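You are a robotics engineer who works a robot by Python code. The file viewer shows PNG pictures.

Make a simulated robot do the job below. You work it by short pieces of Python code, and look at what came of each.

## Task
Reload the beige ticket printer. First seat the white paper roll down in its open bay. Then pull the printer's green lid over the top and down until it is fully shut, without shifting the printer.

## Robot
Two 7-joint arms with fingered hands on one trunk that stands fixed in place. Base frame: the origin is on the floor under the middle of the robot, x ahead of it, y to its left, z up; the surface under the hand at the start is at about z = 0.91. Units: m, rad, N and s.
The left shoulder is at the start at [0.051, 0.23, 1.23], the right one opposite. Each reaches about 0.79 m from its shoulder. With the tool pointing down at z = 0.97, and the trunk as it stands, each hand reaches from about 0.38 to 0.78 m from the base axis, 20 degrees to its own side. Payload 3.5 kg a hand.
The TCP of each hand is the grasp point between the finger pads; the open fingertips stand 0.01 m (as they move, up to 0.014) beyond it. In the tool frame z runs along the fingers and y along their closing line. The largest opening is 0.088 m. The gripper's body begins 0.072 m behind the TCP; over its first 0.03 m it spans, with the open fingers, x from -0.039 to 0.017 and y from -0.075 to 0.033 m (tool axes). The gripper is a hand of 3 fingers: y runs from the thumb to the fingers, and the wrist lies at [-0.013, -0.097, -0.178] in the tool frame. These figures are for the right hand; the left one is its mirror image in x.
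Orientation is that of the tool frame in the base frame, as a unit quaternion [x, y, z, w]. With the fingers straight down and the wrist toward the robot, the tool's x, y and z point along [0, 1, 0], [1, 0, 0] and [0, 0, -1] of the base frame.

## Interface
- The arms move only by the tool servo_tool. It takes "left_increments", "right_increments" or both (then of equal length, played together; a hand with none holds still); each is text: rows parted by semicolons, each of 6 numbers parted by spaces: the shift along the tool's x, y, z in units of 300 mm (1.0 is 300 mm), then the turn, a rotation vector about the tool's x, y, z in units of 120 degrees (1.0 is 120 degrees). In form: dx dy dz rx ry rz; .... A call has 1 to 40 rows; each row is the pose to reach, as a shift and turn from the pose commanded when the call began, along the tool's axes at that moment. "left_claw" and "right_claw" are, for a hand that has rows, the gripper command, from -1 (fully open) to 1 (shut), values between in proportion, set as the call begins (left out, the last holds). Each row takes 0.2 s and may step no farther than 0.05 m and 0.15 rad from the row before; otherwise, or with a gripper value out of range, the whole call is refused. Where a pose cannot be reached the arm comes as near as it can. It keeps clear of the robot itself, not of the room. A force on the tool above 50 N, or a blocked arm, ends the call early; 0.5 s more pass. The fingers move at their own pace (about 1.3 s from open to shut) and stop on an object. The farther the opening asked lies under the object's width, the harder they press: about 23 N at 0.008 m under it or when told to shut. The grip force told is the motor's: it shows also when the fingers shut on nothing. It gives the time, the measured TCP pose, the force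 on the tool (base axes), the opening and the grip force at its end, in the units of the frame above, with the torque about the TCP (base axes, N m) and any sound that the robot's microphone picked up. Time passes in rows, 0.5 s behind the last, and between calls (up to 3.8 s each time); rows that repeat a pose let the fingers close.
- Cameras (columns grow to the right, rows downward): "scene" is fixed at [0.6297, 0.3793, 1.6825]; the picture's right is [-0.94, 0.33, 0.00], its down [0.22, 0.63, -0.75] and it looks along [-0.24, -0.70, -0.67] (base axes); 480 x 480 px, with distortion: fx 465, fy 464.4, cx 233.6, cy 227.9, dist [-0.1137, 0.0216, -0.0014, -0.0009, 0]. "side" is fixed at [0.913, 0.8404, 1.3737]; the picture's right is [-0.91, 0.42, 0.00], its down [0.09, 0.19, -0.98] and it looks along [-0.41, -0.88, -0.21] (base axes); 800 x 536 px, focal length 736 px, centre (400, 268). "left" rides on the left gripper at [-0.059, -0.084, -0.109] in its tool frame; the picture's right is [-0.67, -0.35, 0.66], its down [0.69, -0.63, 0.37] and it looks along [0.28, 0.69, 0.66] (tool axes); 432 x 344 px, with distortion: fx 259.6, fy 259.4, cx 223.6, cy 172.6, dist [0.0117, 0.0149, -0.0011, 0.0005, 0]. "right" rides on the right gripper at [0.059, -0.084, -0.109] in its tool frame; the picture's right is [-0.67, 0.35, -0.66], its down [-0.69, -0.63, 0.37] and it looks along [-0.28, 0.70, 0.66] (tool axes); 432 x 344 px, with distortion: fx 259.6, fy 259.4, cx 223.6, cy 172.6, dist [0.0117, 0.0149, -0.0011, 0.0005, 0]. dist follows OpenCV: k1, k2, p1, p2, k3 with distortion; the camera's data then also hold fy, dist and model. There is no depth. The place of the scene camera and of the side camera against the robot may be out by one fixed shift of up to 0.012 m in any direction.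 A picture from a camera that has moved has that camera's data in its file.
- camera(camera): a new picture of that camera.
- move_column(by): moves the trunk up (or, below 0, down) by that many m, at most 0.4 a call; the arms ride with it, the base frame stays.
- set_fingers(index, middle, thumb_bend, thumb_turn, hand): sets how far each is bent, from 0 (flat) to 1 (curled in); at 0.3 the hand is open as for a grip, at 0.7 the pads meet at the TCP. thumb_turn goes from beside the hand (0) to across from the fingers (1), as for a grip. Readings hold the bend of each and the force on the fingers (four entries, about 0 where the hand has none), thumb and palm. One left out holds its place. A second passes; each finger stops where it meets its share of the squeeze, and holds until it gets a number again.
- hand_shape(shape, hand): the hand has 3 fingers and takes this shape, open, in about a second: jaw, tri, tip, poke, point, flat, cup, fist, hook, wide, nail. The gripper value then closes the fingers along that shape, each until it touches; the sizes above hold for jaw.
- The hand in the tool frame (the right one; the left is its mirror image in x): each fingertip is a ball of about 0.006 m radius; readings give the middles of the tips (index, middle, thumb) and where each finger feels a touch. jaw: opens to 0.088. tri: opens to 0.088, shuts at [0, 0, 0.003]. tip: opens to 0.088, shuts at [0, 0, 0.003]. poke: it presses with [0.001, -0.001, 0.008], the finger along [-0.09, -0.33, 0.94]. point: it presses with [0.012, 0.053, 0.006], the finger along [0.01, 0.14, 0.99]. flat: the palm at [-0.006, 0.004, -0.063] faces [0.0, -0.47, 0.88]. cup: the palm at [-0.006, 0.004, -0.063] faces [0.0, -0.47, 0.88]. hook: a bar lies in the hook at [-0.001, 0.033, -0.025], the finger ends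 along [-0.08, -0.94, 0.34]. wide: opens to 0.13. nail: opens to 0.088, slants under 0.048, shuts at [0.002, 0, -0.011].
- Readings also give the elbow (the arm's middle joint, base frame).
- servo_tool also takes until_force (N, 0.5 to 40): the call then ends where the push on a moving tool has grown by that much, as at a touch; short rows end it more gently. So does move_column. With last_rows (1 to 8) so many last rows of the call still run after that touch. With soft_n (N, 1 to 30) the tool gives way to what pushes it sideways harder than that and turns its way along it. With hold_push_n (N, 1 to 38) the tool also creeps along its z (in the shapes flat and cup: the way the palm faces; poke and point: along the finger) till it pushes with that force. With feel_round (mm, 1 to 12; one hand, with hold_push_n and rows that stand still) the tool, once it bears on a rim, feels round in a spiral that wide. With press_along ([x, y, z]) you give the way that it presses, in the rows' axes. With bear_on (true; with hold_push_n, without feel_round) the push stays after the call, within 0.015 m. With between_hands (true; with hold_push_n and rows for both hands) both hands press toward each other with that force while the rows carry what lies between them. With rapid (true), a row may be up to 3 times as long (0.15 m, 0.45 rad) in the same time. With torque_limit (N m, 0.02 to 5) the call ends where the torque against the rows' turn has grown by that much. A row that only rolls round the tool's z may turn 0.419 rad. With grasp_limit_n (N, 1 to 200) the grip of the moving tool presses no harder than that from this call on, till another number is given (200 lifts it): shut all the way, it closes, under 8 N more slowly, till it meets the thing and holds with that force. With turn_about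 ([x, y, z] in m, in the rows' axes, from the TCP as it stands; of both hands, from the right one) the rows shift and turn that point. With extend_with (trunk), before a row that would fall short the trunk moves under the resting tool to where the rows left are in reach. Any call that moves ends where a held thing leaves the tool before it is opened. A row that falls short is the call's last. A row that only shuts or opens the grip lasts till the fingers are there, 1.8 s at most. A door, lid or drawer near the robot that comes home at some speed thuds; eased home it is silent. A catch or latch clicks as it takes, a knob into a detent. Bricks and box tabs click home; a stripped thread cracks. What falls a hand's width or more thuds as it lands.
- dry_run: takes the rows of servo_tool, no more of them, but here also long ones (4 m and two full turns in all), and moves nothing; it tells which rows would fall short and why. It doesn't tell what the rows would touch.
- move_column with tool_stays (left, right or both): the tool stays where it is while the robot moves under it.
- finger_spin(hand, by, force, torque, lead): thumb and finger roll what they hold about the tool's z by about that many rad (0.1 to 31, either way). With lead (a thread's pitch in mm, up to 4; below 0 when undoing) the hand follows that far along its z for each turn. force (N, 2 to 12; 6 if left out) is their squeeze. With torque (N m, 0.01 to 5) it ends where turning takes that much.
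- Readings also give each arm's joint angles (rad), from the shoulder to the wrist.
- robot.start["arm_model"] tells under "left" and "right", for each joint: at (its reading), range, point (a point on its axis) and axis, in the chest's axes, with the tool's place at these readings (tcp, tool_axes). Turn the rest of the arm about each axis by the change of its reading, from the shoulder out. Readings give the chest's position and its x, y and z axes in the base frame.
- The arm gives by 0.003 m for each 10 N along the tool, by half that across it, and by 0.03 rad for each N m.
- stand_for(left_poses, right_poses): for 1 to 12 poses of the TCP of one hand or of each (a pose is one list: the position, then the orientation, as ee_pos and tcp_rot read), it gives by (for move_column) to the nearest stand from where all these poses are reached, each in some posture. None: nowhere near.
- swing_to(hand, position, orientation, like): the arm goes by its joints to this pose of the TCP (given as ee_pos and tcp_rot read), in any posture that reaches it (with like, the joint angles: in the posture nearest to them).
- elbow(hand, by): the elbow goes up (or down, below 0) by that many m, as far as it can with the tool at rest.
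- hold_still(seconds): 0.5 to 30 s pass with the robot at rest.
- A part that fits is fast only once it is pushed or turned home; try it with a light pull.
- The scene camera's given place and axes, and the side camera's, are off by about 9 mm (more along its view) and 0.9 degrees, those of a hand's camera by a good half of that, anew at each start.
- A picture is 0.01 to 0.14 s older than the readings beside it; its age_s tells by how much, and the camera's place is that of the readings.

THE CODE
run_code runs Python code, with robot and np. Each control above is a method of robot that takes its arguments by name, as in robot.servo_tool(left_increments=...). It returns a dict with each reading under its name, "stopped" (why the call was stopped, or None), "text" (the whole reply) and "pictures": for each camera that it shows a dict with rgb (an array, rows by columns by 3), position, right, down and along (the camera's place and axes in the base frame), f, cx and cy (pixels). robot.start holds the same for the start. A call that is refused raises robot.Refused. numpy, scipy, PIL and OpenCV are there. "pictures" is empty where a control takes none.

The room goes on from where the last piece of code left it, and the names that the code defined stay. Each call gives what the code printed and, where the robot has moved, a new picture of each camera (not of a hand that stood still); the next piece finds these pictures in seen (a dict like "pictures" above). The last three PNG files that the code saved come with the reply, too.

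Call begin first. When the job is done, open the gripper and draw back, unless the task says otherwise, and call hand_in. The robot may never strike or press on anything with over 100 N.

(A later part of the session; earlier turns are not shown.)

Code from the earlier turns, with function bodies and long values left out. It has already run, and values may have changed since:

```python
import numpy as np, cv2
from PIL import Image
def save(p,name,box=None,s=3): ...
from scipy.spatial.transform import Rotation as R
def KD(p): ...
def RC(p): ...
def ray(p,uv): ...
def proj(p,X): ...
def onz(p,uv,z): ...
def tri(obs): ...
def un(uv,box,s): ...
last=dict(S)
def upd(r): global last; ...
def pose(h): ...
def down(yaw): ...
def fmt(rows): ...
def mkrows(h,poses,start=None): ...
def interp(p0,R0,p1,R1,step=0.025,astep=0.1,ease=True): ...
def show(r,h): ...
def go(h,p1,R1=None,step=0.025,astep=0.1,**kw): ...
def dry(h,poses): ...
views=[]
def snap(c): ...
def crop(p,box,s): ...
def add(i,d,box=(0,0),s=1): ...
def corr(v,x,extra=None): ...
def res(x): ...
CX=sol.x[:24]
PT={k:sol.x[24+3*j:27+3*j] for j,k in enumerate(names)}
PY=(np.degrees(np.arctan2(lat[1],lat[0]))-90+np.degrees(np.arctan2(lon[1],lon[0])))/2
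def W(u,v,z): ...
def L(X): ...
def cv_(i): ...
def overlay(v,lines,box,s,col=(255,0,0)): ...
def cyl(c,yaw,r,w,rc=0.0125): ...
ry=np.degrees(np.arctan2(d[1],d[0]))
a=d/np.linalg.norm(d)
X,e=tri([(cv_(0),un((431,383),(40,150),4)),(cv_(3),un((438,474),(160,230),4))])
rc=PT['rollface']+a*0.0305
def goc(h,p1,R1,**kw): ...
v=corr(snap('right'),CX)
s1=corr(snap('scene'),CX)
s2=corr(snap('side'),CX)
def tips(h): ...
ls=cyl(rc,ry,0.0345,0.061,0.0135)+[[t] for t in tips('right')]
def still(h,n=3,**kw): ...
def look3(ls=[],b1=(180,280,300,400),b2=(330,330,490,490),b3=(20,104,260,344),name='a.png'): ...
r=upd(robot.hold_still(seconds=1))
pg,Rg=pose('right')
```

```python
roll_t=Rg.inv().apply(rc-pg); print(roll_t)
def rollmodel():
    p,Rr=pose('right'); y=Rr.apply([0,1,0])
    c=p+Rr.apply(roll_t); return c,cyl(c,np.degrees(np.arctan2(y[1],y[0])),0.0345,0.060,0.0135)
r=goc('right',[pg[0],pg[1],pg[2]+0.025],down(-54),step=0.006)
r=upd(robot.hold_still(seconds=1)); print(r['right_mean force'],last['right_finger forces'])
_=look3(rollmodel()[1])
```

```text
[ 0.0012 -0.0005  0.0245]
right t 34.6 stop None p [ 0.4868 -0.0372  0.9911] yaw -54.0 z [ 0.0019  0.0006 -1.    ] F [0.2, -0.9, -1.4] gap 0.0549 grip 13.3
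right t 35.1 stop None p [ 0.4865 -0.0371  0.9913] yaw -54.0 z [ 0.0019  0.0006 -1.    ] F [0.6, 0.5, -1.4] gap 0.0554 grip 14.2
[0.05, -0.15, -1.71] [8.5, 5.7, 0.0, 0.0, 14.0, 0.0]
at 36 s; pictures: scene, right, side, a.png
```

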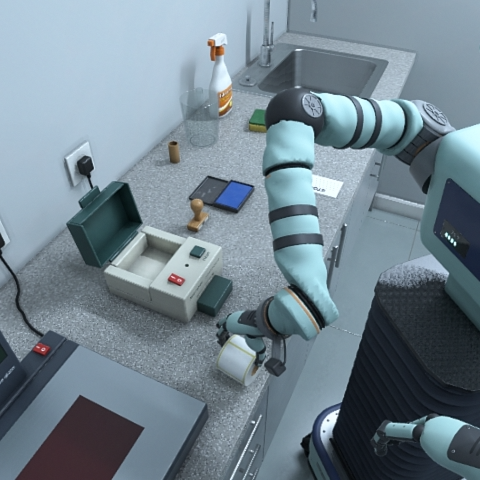

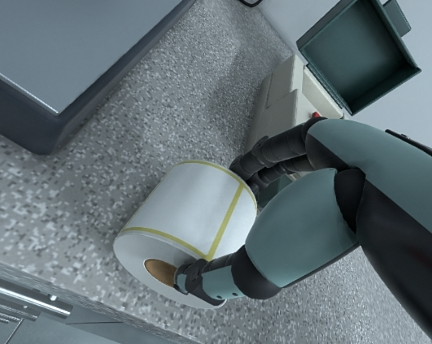

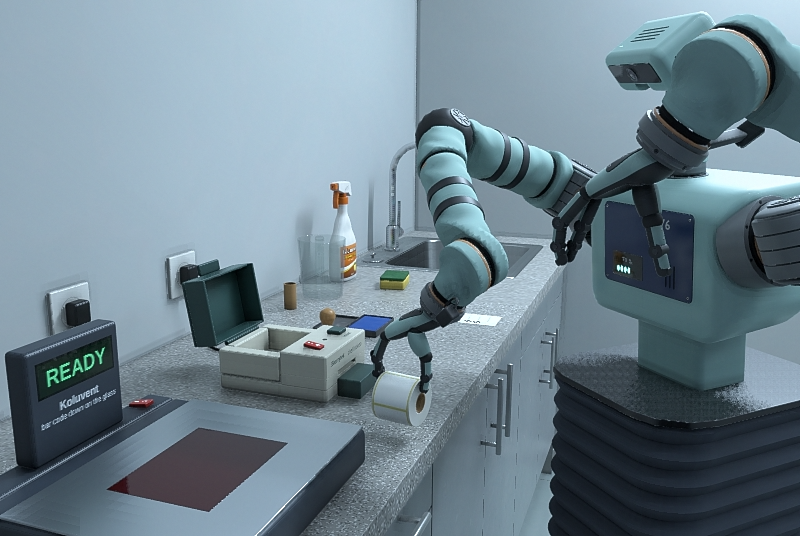

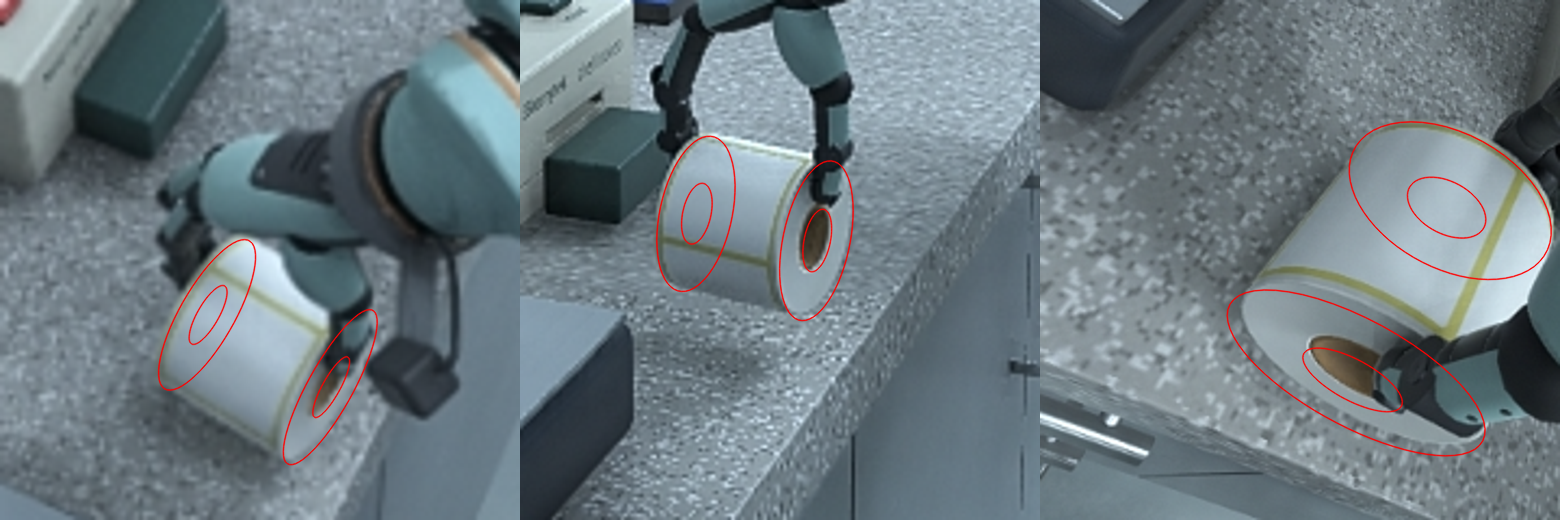

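```python
roll_t=np.array([0.0005,0.001,0.0245])
YB=PY+90
r=go('right',[pg[0],pg[1],1.10],down(-54),step=0.015)
if not r['stopped']: r=go('right',W(-0.06,0.02,1.10),down(YB),step=0.018,astep=0.08)
if not r['stopped']: r=goc('right',W(0.05,0,1.085),down(YB),step=0.015)
print(L(rollmodel()[0]),last['right_joint angles'],last['right_elbow'])
bay=[[W(0.002,-.055,.98),W(0.099,-.055,.98),W(0.099,.055,.98),W(0.002,.055,.98),W(0.002,-.055,.98)]]
B1=(60,150,240,330);B2=(170,220,380,410)
_=look3(rollmodel()[1]+bay,B1,B2,(60,104,300,344))
```

```text
right t 38.5 stop None p [ 0.4891 -0.0374  1.1033] yaw -54.0 z [-0.0013 -0.0088 -1.    ] F [0.7, -0.1, -1.6] gap 0.0535 grip 14.2
right t 43.7 stop None p [ 0.521  -0.2396  1.097 ] yaw 45.6 z [-0.0003  0.0045 -1.    ] F [0.3, -0.1, -2.0] gap 0.0536 grip 14.0
right t 46.7 stop None p [ 0.5837 -0.3298  1.0835] yaw 45.0 z [-0.0063  0.0004 -1.    ] F [-0.8, 0.3, -2.1] gap 0.0536 grip 14.0
right t 47.2 stop None p [ 0.5837 -0.3298  1.0835] yaw 45.0 z [-0.0063  0.0004 -1.    ] F [-0.1, 0.3, -2.0] gap 0.0536 grip 13.7
[0.0477 0.0001 1.059 ] [1.452, 1.323, -1.257, 1.326, 2.368, -1.201, -0.22] [0.2412, -0.4722, 1.2559]
at 47 s; pictures: scene, right, side, a.png
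```

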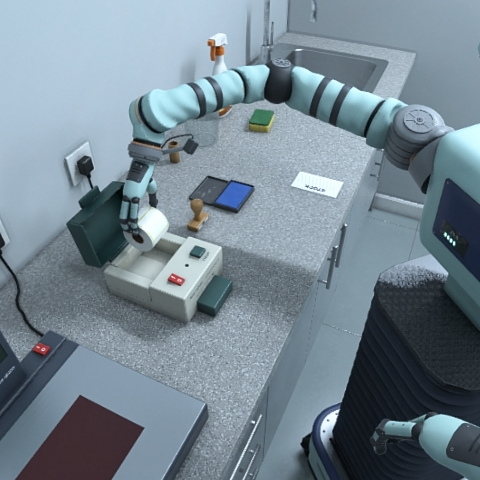

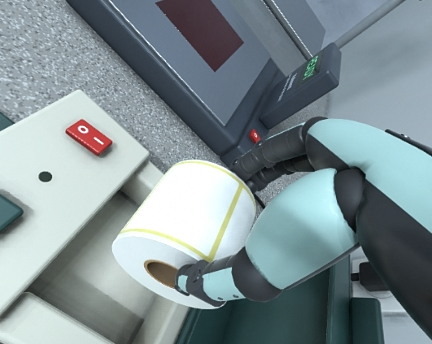

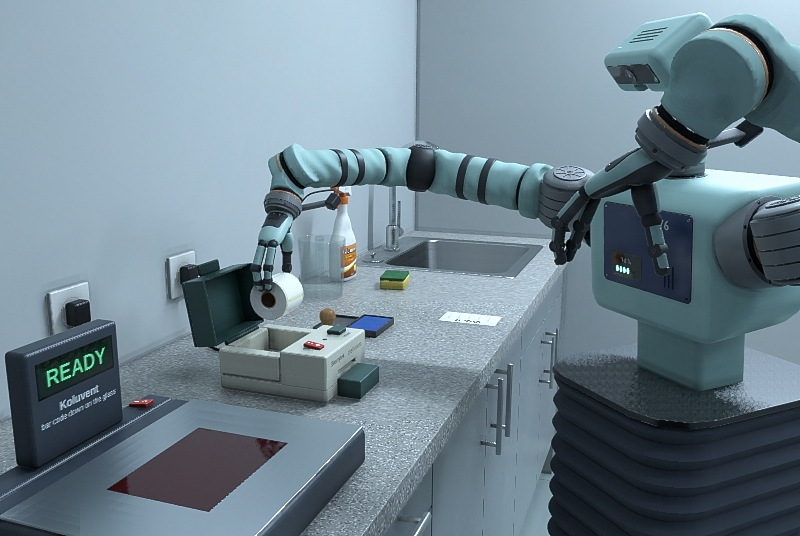

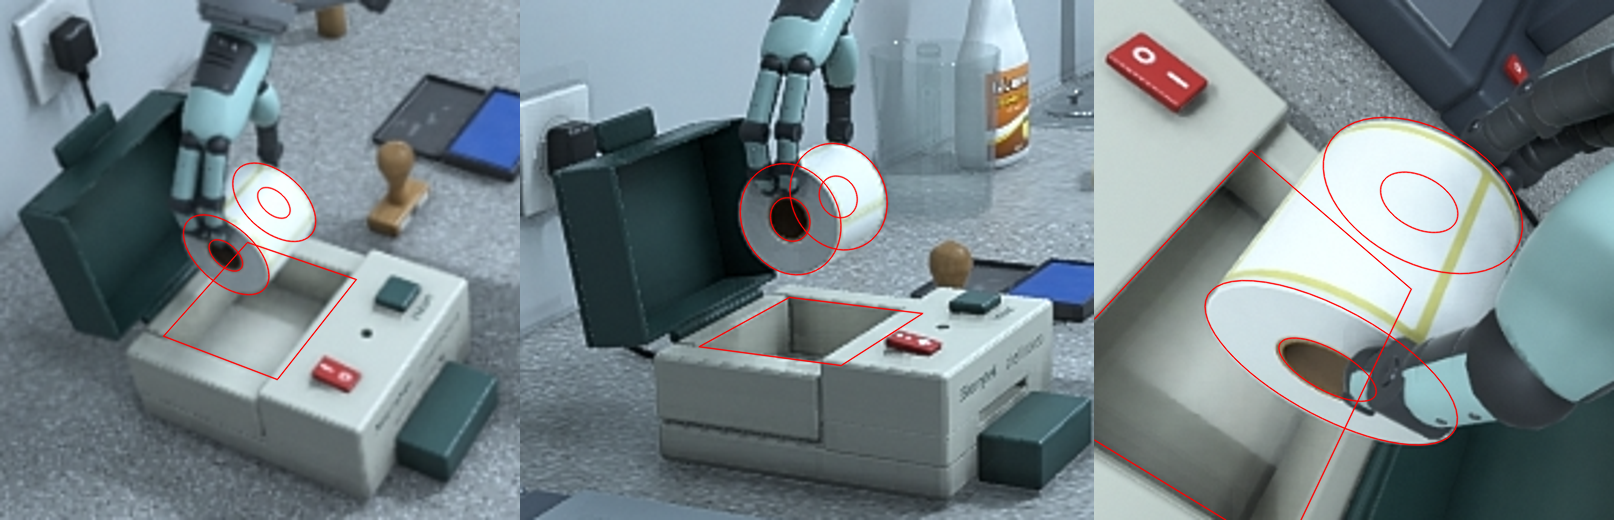

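```python
r=goc('right',W(0.051,0,1.05),down(YB),step=0.008,until_force=3)
if not r['stopped']: r=goc('right',W(0.051,0,1.015),down(YB),step=0.006,until_force=3)
if not r['stopped']: r=go('right',W(0.051,0,0.982),down(YB),step=0.002,until_force=2.5)
r=upd(robot.hold_still(seconds=1)); print(r['right_mean force'],last['right_finger forces'],L(rollmodel()[0]))
_=look3(rollmodel()[1]+bay,B1,B2,(60,104,300,344))
```

```text
right t 49.1 stop None p [ 0.588  -0.3313  1.0519] yaw 45.4 z [-0.0011  0.0026 -1.    ] F [-0.5, 1.0, -1.6] gap 0.0532 grip 13.8
right t 49.6 stop None p [ 0.588  -0.3314  1.0519] yaw 45.4 z [-0.0019  0.0008 -1.    ] F [1.4, -0.2, -2.8] gap 0.0531 grip 13.7
right t 51.7 stop None p [ 0.5869 -0.3292  1.0136] yaw 45.3 z [ 0.0063 -0.0004 -1.    ] F [1.0, 0.3, -0.8] gap 0.0553 grip 14.2
right t 52.2 stop None p [ 0.5868 -0.3294  1.0139] yaw 45.3 z [ 0.0063 -0.0004 -1.    ] F [0.5, 0.9, -2.6] gap 0.0553 grip 13.8
right t 55.0 stop stopped in row 11 (right hand): the force on the tool changed by as much as was asked; the commanded pose now lies on the row's line, as far along as the tool got p [ 0.5865 -0.3336  0.9994] yaw 45.3 z [ 0.0063 -0.0004 -1.    ] F [-0.1, 0.8, -0.1] gap 0.0554 grip 13.5
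[0.1, 0.01, -0.76] [8.4, 5.2, 0.0, 0.1, 13.5, 0.0] [ 0.0525 -0.0007  0.975 ]
at 56 s; pictures: scene, right, side, a.png
```

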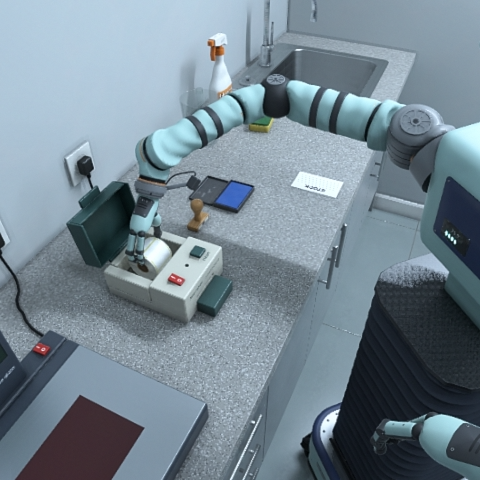

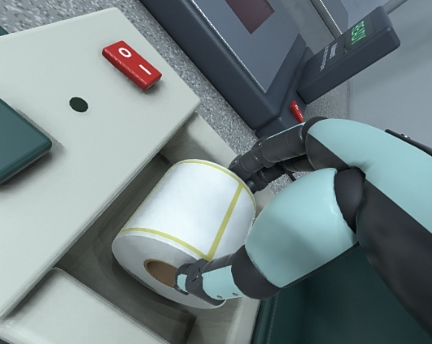

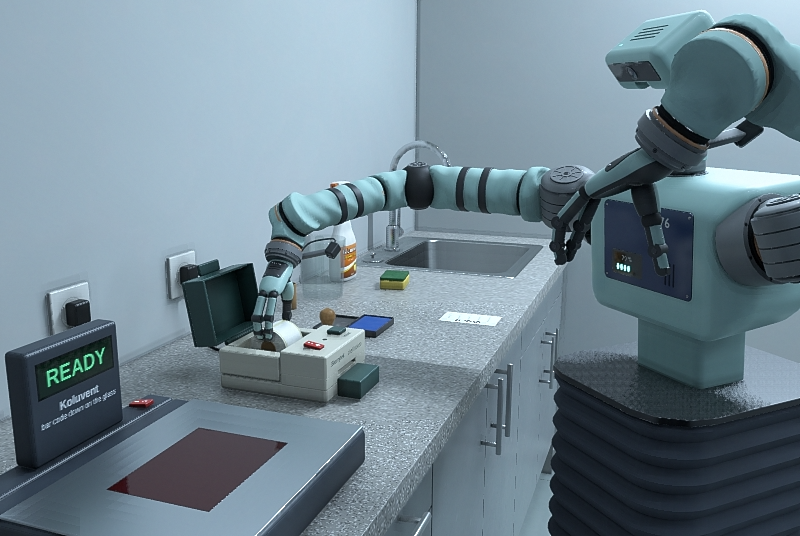

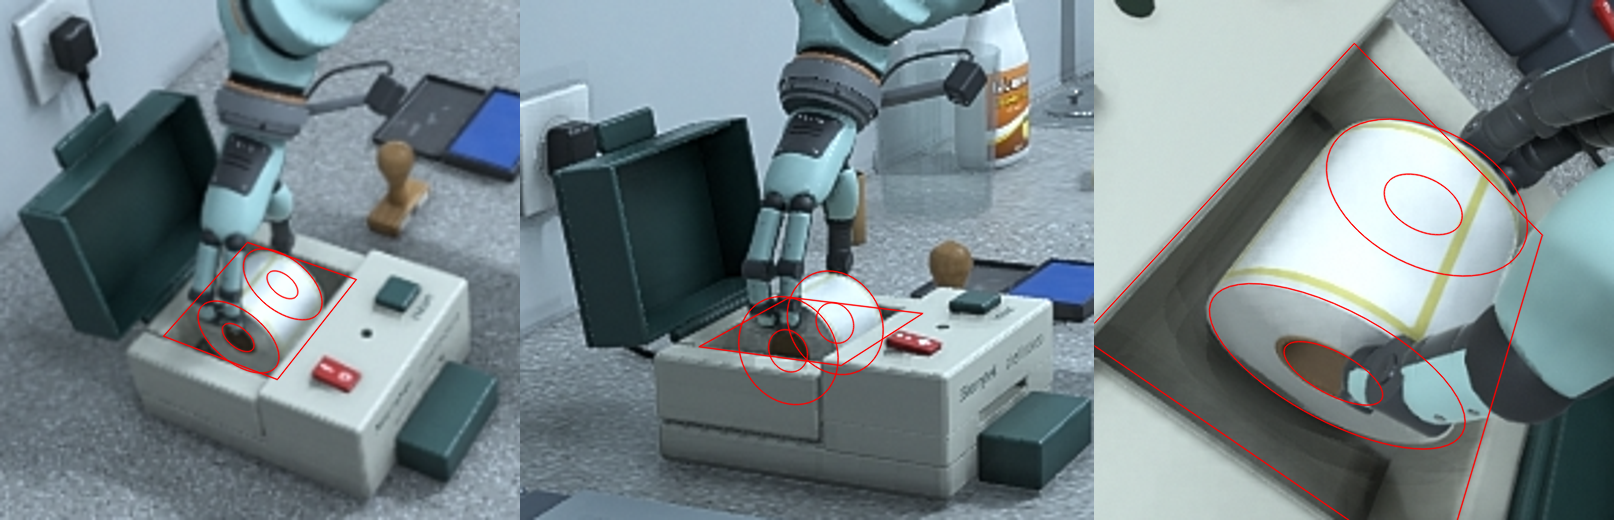

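```python
p,Rr=pose('right')
r=upd(robot.servo_tool(right_increments=fmt([[0,0,0.0008/0.3,0,0,0]]*4))); print(r.get('right_mean force'),r['right_ee_pos'])
r=still('right',5,right_claw=-0.7)
p,Rr=pose('right')
r=go('right',p+[0,0,0.05],down(YB),step=0.008)
r=goc('right',W(0.03,0,1.15),down(YB),step=0.02)
seat=W(0.0525,0,0.9755)
_=look3(cyl(seat,YB,0.0345,0.06,0.0135)+bay,B1,B2,(0,104,240,344))
```

```text
[0.09, -0.19, 0.75] [0.5847, -0.3332, 1.0003]
right t 59.1 stop None p [ 0.5848 -0.333   0.9988] yaw 45.3 z [ 0.0063 -0.0004 -1.    ] F [-0.1, -0.3, 0.1] gap 0.0746 grip 0.0
right t 61.3 stop None p [ 0.5842 -0.331   1.0481] yaw 45.3 z [-0.0037  0.0015 -1.    ] F [-0.7, -1.0, 0.9] gap 0.0751 grip 0.1
right t 63.3 stop None p [ 0.5725 -0.3167  1.1495] yaw 45.3 z [-0.0045 -0.0003 -1.    ] F [-1.0, 0.0, 0.0] gap 0.0751 grip 0.0
right t 63.8 stop None p [ 0.5722 -0.3168  1.1495] yaw 45.3 z [-0.0037  0.0015 -1.    ] F [-0.1, -0.3, 0.0] gap 0.0751 grip 0.0
at 64 s; pictures: scene, right, side, a.png
```

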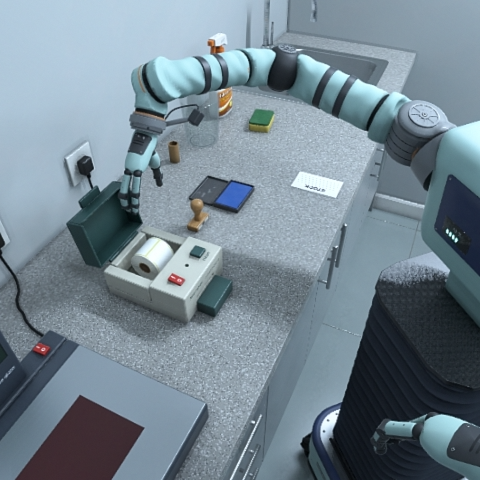

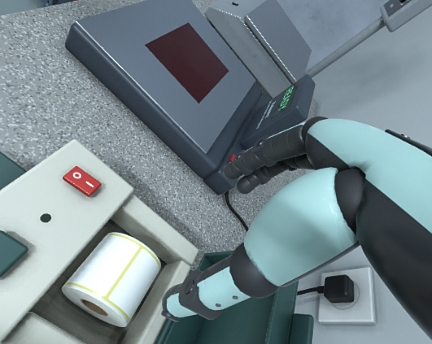

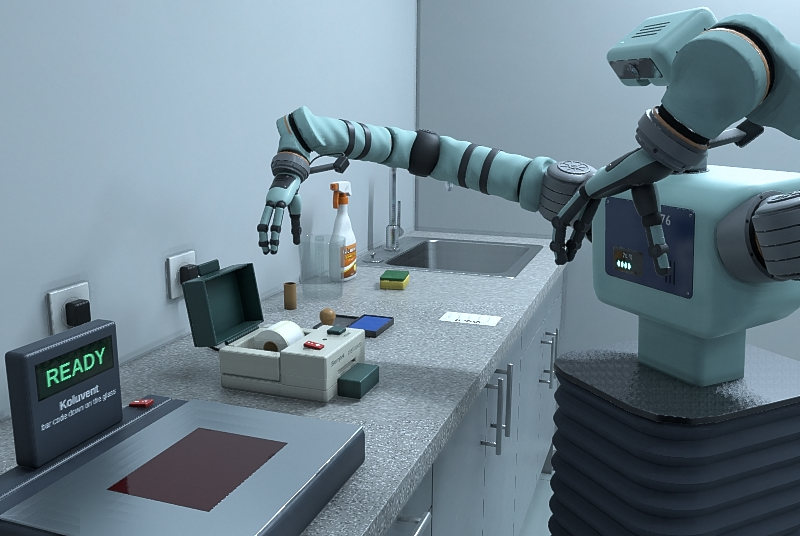

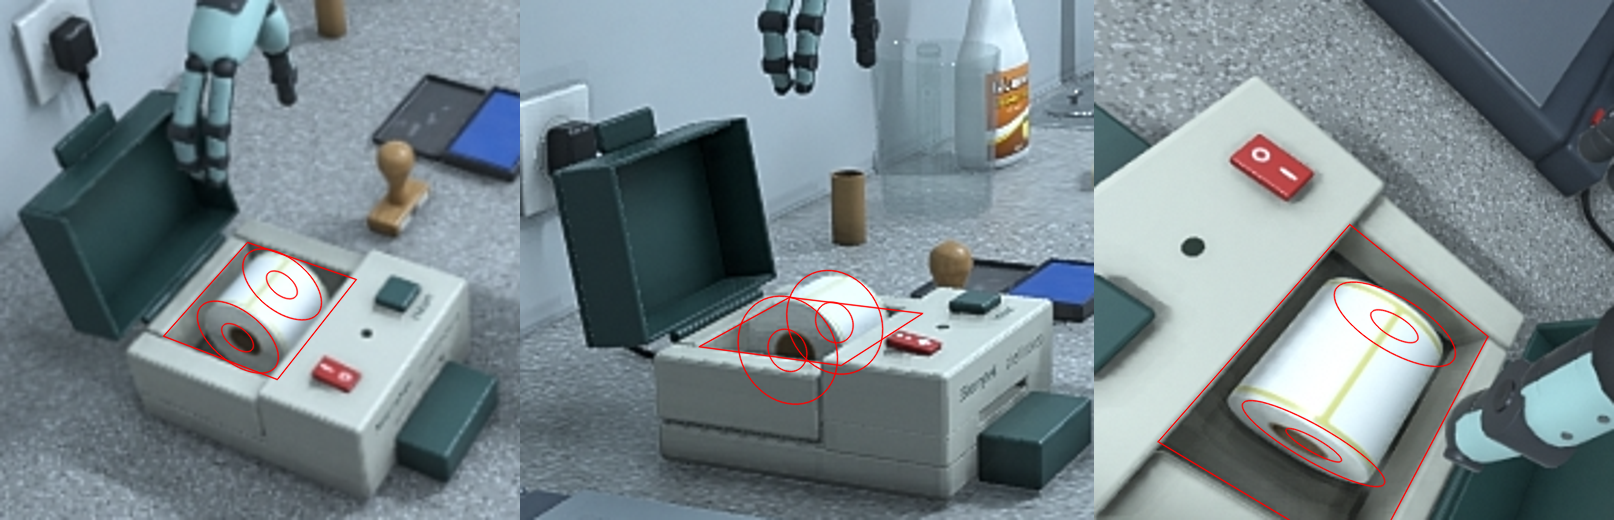

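```python
r=goc('right',W(0.06,-0.04,1.20),down(25),step=0.02)
va=corr(snap('right'),CX); ia=len(views)-1
r=goc('right',W(0.06,-0.10,1.19),down(-15),step=0.02)
vb=corr(snap('right'),CX); ib=len(views)-1
save(va,'a.png',None,3); save(vb,'b.png',None,3); print(ia,ib)
def tilt(t,yaw=None):
    # tool z leans from straight down toward the tool's +y by t degrees
    return down(PY if yaw is None else yaw)*R.from_rotvec([-np.radians(t),0,0])
print(tilt(30).apply([0,0,1]))
for t in (0,15,30):
    print(t); dry('right',[(W(0.18,0,1.15),tilt(t)),(W(0.18,0,1.095),tilt(t))])
```

```text
right t 65.2 stop None p [ 0.5658 -0.3662  1.2016] yaw 25.0 z [ 0.0072  0.0002 -1.    ] F [0.1, 0.1, -0.5] gap 0.0751 grip 0.1
right t 65.7 stop None p [ 0.5661 -0.366   1.2012] yaw 25.1 z [ 0.0072  0.0002 -1.    ] F [0.7, -0.5, -0.2] gap 0.0751 grip 0.0
right t 67.9 stop None p [ 0.5219 -0.4075  1.1893] yaw -15.0 z [-0.0032 -0.0024 -1.    ] F [0.7, 0.4, 0.6] gap 0.0751 grip 0.0
right t 68.4 stop None p [ 0.5219 -0.4074  1.1894] yaw -14.9 z [-0.0032 -0.0024 -1.    ] F [-0.2, -0.3, -0.5] gap 0.0751 grip 0.1
47 48
[ 0.3555 -0.3516 -0.866 ]
0
every row is in reach
right fingertips at the last pose, as now bent (base frame): [[0.711, -0.451, 1.092], [0.701, -0.461, 1.091], [0.646, -0.393, 1.092]]
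15
every row is in reach
right fingertips at the last pose, as now bent (base frame): [[0.711, -0.45, 1.103], [0.701, -0.46, 1.102], [0.648, -0.394, 1.08]]
30
every row is in reach
right fingertips at the last pose, as now bent (base frame): [[0.708, -0.448, 1.113], [0.699, -0.458, 1.113], [0.651, -0.398, 1.07]]
at 68 s; pictures: scene, right, side, a.png, b.png
```

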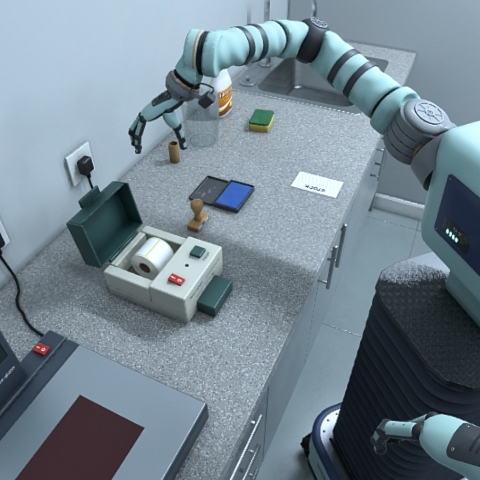

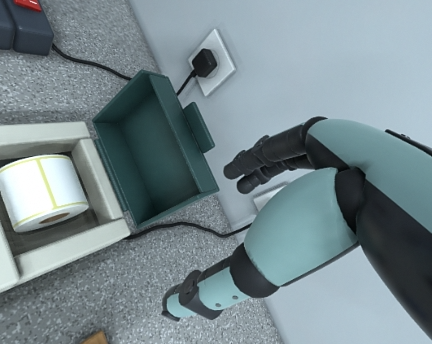

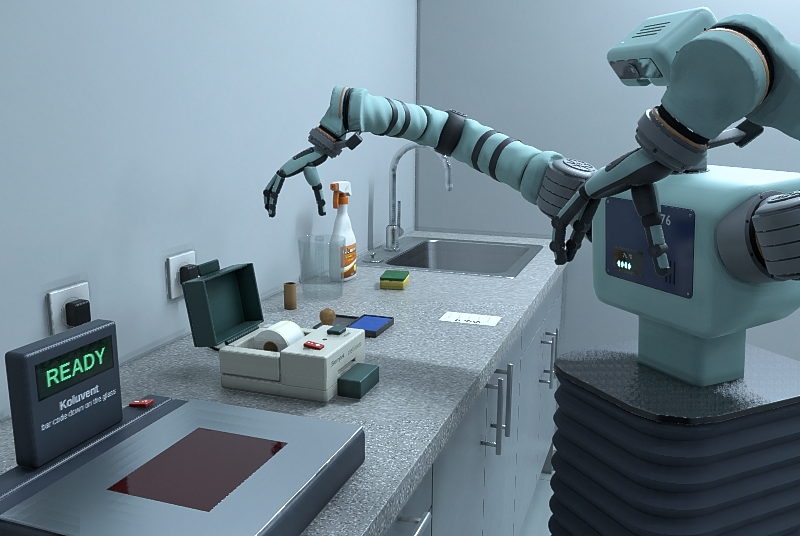

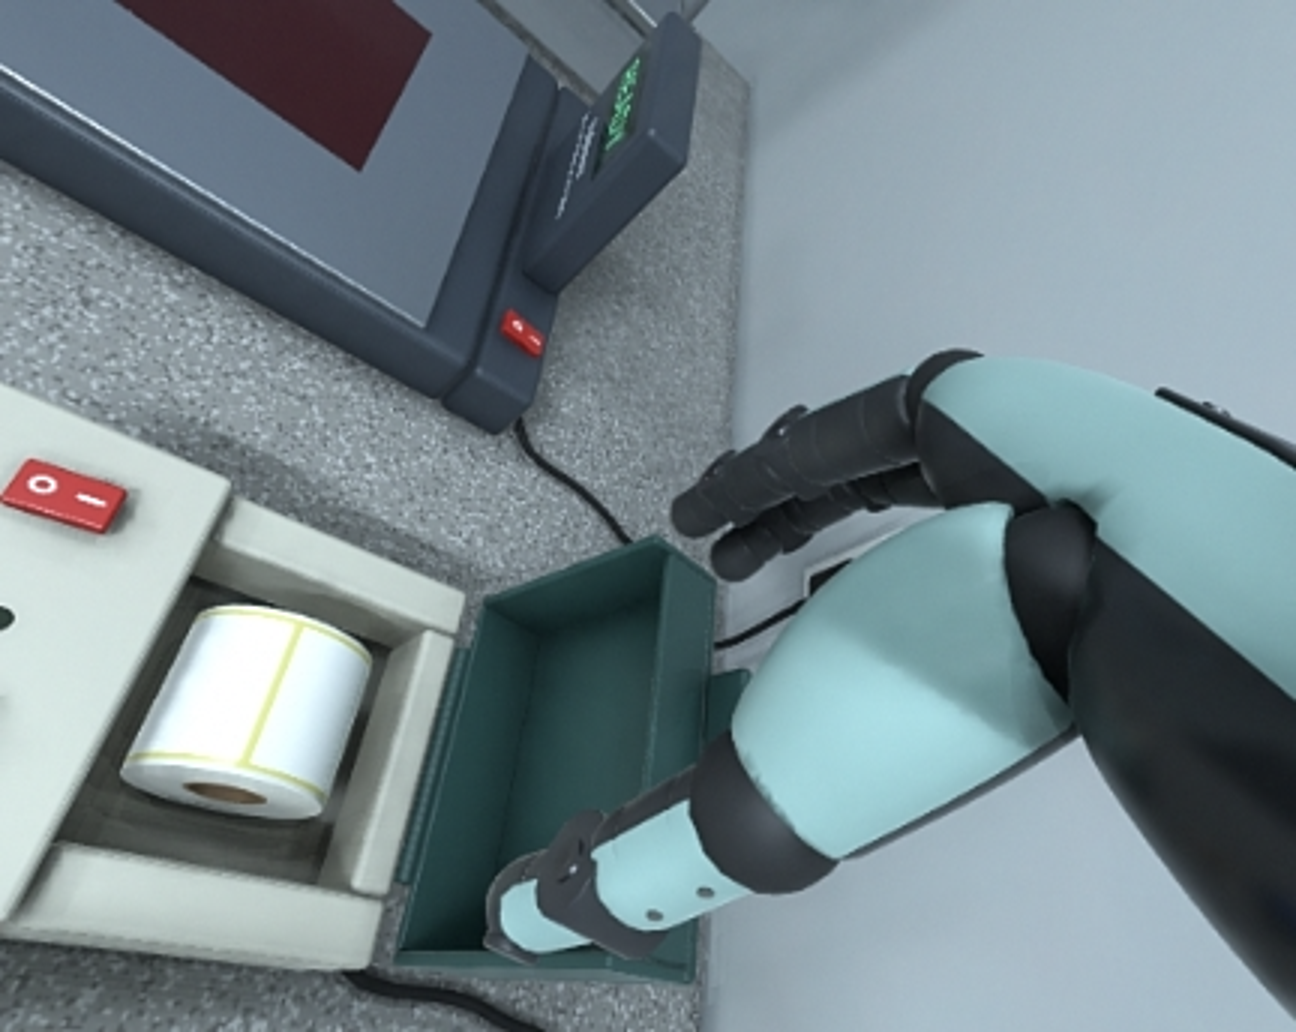

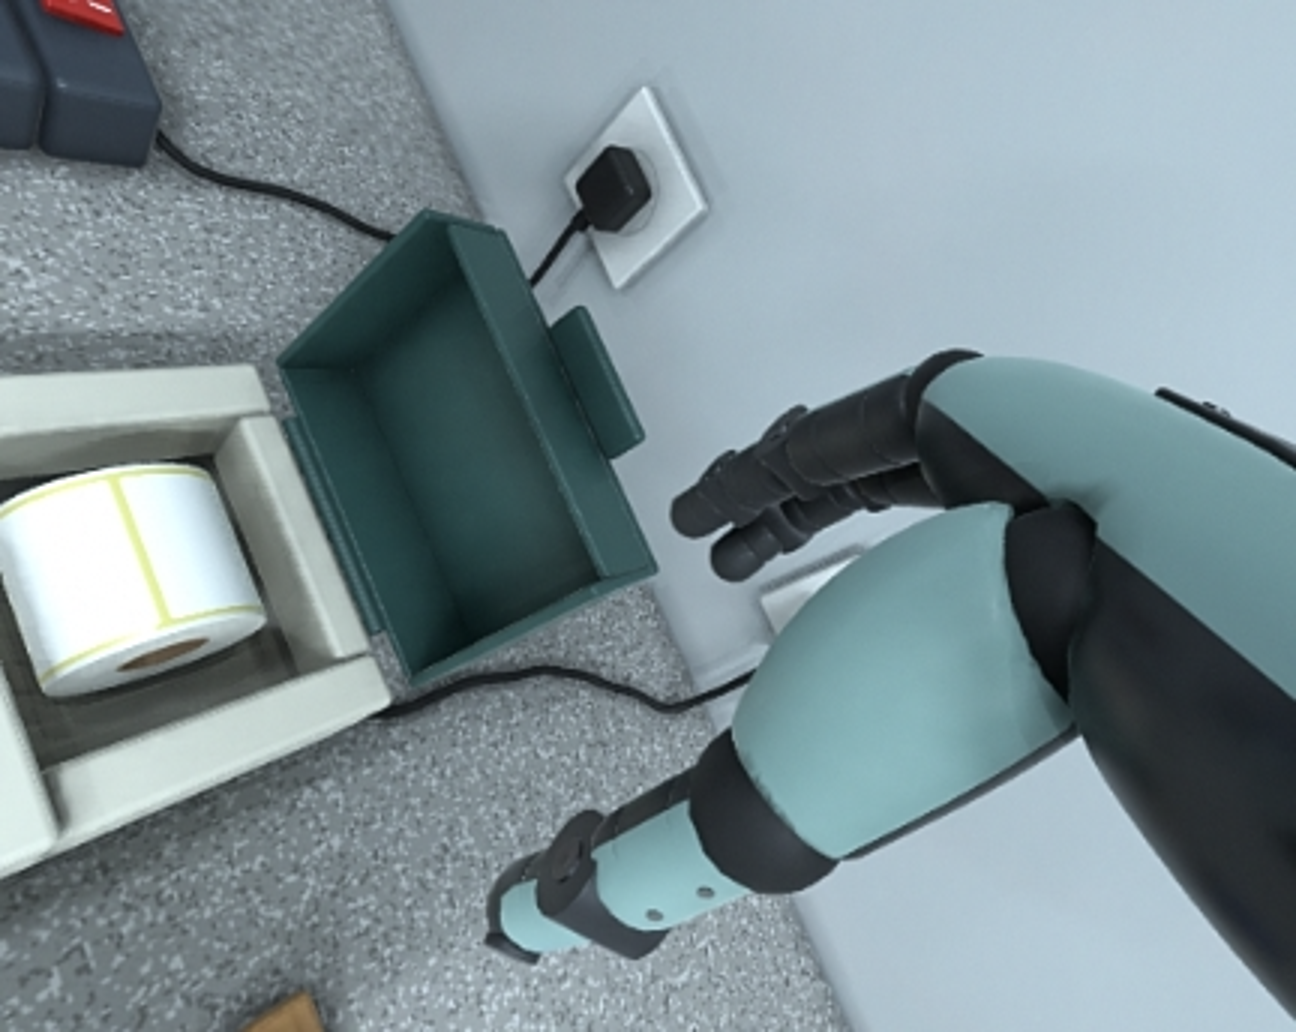

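```python
def T(*o):
    X,e=tri([(cv_(i),un(uv,b,s)) for i,uv,b,s in o]); return L(X),np.round(e,4)
z0=(0,0)
print('h+',T((48,(290,420),z0,3),(47,(462,649),z0,3),(0,(282,442),(40,150),4),(3,(266,452),(160,230),4)))
print('h-',T((48,(376,632),z0,3),(47,(403,882),z0,3),(0,(388,329),(40,150),4),(10,(315,692),z0,2.5)))
print('sock',T((48,(646,86),z0,3),(16,(629,92),z0,2.5),(1,(1013,67),(0,60),4)),T((48,(707,208),z0,3),(16,(680,186),z0,2.5),(23,(746,34),z0,2.5)))
print('-outtop',T((48,(655,571),z0,3),(47,(694,980),z0,3),(0,(295,126),(40,150),4),(1,(940,465),(0,60),4)))
print('+outbot',T((0,(186,457),(40,150),4),(3,(139,466),(160,230),4)))
H=np.array([0.117,0.983]); A0=100.5
def lidpt(a,b,ang):
    # a: along the lid from the hinge toward its front; b: height over its rim
    c,s=np.cos(np.radians(ang)),np.sin(np.radians(ang))
    return H+a*np.array([-c,s])+b*np.array([s,c])
def box(a0,a1,b0,b1,w,ang):
    q=[lidpt(a,b,ang) for a,b in ((a0,b0),(a1,b0),(a1,b1),(a0,b1),(a0,b0))]
    return [[W(p[0],s*w,p[1]) for p in q] for s in (-1,1)]+[[W(p[0],-w,p[1]),W(p[0],w,p[1])] for p in q[:4]]
def lid(ang): return box(0.003,0.114,0.003,0.044,0.078,ang)+box(0.114,0.134,0.036,0.044,0.03,ang)
ls=lid(A0)
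Image.fromarray(np.hstack([overlay(cv_(0),ls,(55,170,155,280),5),overlay(cv_(3),ls,(170,245,280,355),5),overlay(cv_(48),ls,(75,55,235,238),3)[:550].copy() if False else cv2.resize(overlay(cv_(48),ls,(75,55,235,238),3),(480,550))])).save('a.png')
```

```text
h+ (array([0.1185, 0.0499, 0.983 ]), array([0.0012, 0.0007, 0.001 , 0.0008]))
h- (array([ 0.1184, -0.0498,  0.9818]), array([0.001 , 0.0013, 0.0003, 0.0007]))
sock (array([0.3437, 0.1894, 1.0837]), array([0.0012, 0.001 , 0.0012])) (array([0.3515, 0.1091, 1.0801]), array([0.0014, 0.001 , 0.0004]))
-outtop (array([ 0.1785, -0.0756,  1.088 ]), array([0.0007, 0.0024, 0.0013, 0.002 ]))
+outbot (array([0.162 , 0.0772, 0.9791]), array([0.0009, 0.0009]))
at 68 s; pictures: a.png
```

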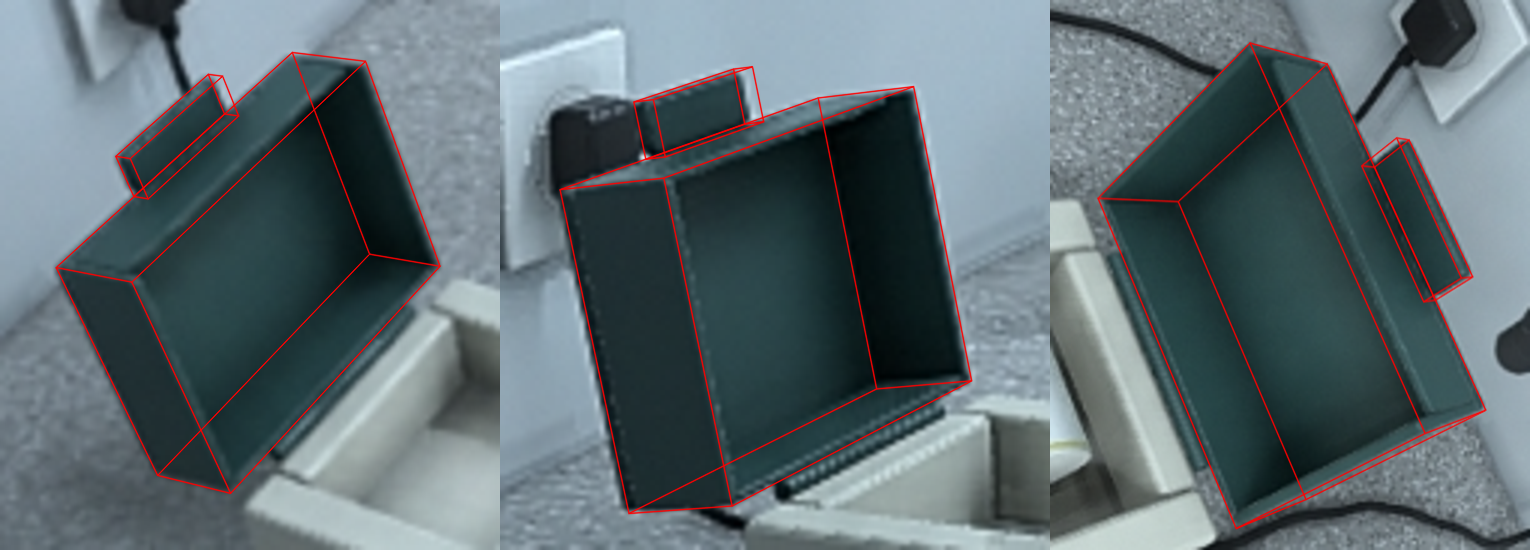

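```python
H=np.array([0.119,0.982])
def lid(ang): return box(0.004,0.115,0.001,0.042,0.078,ang)+box(0.115,0.135,0.037,0.042,0.03,ang)
def tolid(X,ang):
    l=np.atleast_2d(L(X)); c,s=np.cos(np.radians(ang)),np.sin(np.radians(ang))
    d=l[:,[0,2]]-H
    return np.c_[d@[-c,s],d@[s,c],l[:,1]]
def tpose(ang,a,b,t):
    # pose that puts the point midway between the fingertips at lid coordinates a,b
    q=lidpt(a,b,ang); Rr=tilt(t)
    return W(q[0],0,q[1])-Rr.apply([-0.001,0,0.003]),Rr
def tl(ang): return float(np.interp(ang,[0,20,45,80,100.5],[38,38,30,0,-10]))
path=[tpose(g,0.127,0.037,tl(g)) for g in (100.5,90,80,70,60,50,40,30,20,10,0)]
dry('right',[(path[0][0]+[0,0,0.05],path[0][1])]+path)
r=goc('right',W(0.12,0,1.19),tilt(0),step=0.02,right_claw=0.35)
print(last['right_joint angles'],last['right_elbow'],last['right_fingertips'])
dry('right',[(path[0][0]+[0,0,0.04],path[0][1])]+path)
```

```text
right hand would fall short: row 1 (row 1: the arm is stretched; short by 0.007 m and 0.017 rad; another posture of the arm reaches the last pose; with extend_with the robot looks for a place from which the rows are in reach)
right fingertips at the last pose, as now bent (base frame): [[0.572, -0.311, 1.045], [0.563, -0.321, 1.044], [0.52, -0.266, 0.992]]
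right t 71.0 stop None p [ 0.6344 -0.3805  1.1898] yaw -45.0 z [ 0.  0. -1.] F [0.9, 0.3, -0.2] gap 0.027 grip 0.0
right t 71.5 stop None p [ 0.6342 -0.3808  1.1899] yaw -45.0 z [-0.0008  0.0018 -1.    ] F [0.1, -0.3, -0.3] gap 0.027 grip 0.1
[1.861, 1.127, -1.55, 1.145, 1.838, -1.714, 1.716] [0.2799, -0.4055, 1.3284] [[0.0051, 0.0198, 0.0041], [-0.0092, 0.0192, 0.0031], [0.0001, -0.0211, 0.003]]
right hand would fall short: row 1 (row 1: the arm is stretched; short by 0.006 m and 0.017 rad; another posture of the arm reaches the last pose; with extend_with the robot looks for a place from which the rows are in reach)
right fingertips at the last pose, as now bent (base frame): [[0.561, -0.298, 1.03], [0.55, -0.308, 1.031], [0.534, -0.279, 1.006]]
at 71 s; pictures: scene, right, side
```

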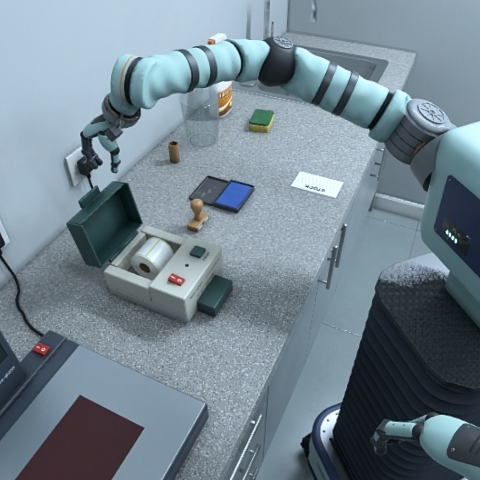

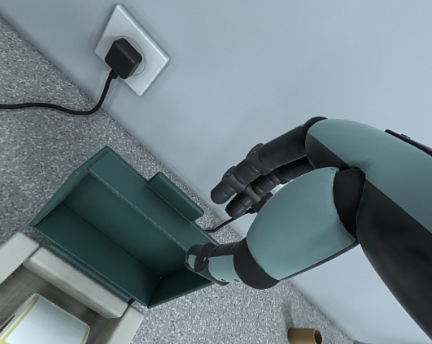

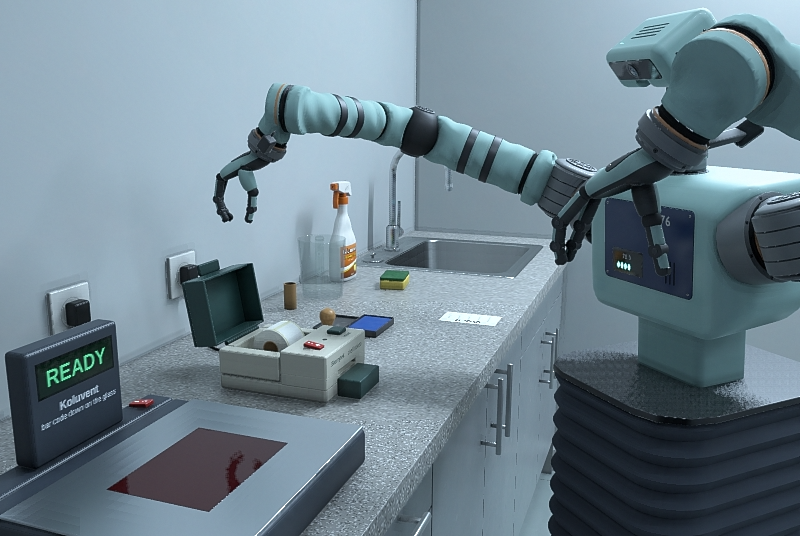

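```python
def tl(ang): return float(np.interp(ang,[0,20,45,78,100.5],[38,38,30,0,0]))
path=[tpose(g,0.127,0.039,tl(g)) for g in (100.5,90,80,70,60,50,40,30,20,10,0)]
dry('right',[(path[0][0]+[0,0,0.025],path[0][1])]+path)
r=goc('right',path[0][0]+[0,0,0.028],path[0][1],step=0.012)
print(tolid(tips('right'),A0))
B1=(40,120,200,280);B2=(160,190,320,360)
_=look3(lid(A0)+[[t] for t in tips('right')],B1,B2,(110,130,300,320))
```

```text
every row is in reach
right fingertips at the last pose, as now bent (base frame): [[0.561, -0.298, 1.032], [0.55, -0.308, 1.033], [0.534, -0.279, 1.008]]
right t 74.0 stop None p [ 0.6802 -0.4205  1.1316] yaw -45.0 z [-0.0008  0.0018 -1.    ] F [0.4, -0.2, -0.6] gap 0.027 grip 0.1
right t 74.5 stop None p [ 0.6807 -0.4203  1.1316] yaw -44.4 z [ 0.  0. -1.] F [0.4, 0.2, 0.5] gap 0.027 grip 0.0
[[ 0.1579  0.0538  0.0083]
 [ 0.1588  0.0531 -0.006 ]
 [ 0.1516  0.0134  0.003 ]]
at 74 s; pictures: scene, right, side, a.png
```

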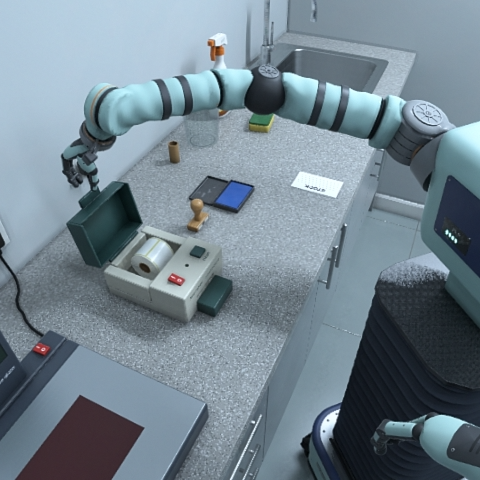

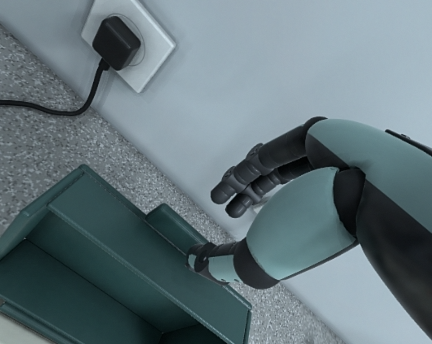

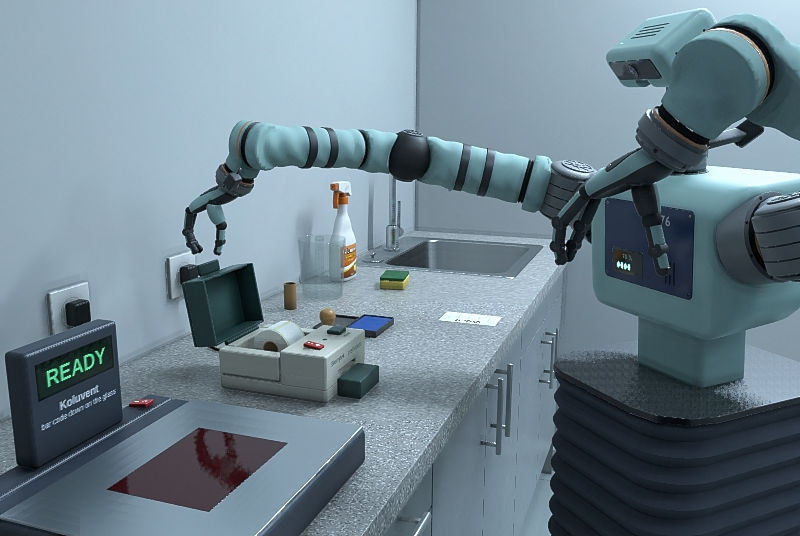

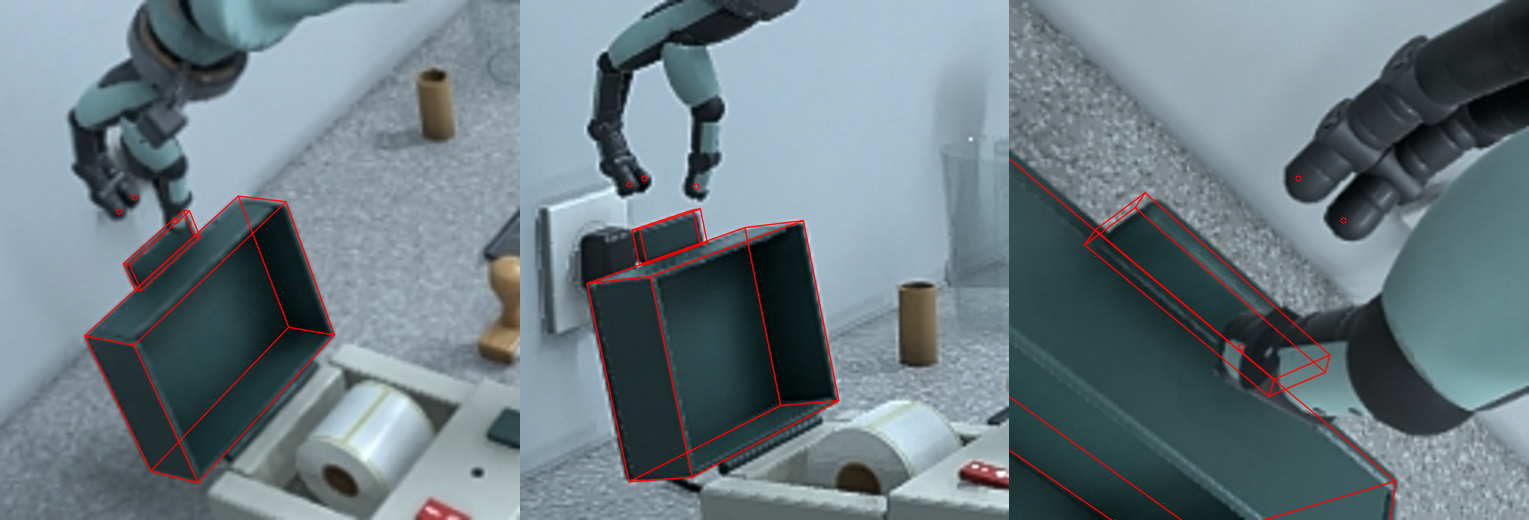

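```python
p,Rr=tpose(A0,0.127,0.040,0)
r=goc('right',p,Rr,step=0.005,until_force=3)
print(tolid(tips('right'),A0))
if not r['stopped']:
    r=still('right',4,right_claw=0.66)
    r=upd(robot.hold_still(seconds=1)); print(r['right_mean force'],last['right_finger forces'])
    print(tolid(tips('right'),A0),last['right_fingertips'])
_=look3(lid(A0)+[[t] for t in tips('right')],B1,B2,(110,130,300,320))
```

```text
right t 76.4 stop None p [ 0.68   -0.4231  1.1023] yaw -45.0 z [-0.0008  0.0018 -1.    ] F [-0.5, 0.4, -1.0] gap 0.027 grip 0.1
right t 76.9 stop None p [ 0.6795 -0.4232  1.102 ] yaw -45.0 z [-0.0034  0.0029 -1.    ] F [-0.3, -0.1, 0.3] gap 0.0269 grip 0.1
[[ 0.129   0.0604  0.0051]
 [ 0.1298  0.0595 -0.0092]
 [ 0.1228  0.0199  0.0003]]
right t 78.2 stop None p [ 0.6796 -0.4233  1.1018] yaw -45.0 z [-0.0008  0.0018 -1.    ] F [-0.3, -0.4, -0.9] gap 0.0137 grip 0.1
[-0.1, 0.02, 0.13] [0.0, 0.1, 0.0, 0.1, 0.0, 0.0]
[[ 0.1294  0.0544  0.0048]
 [ 0.1286  0.0531 -0.0087]
 [ 0.1237  0.0273  0.    ]] [[0.0047, 0.0138, 0.0025], [-0.0088, 0.0125, 0.003], [-0.0002, -0.0138, 0.0032]]
at 79 s; pictures: scene, right, side, a.png
```

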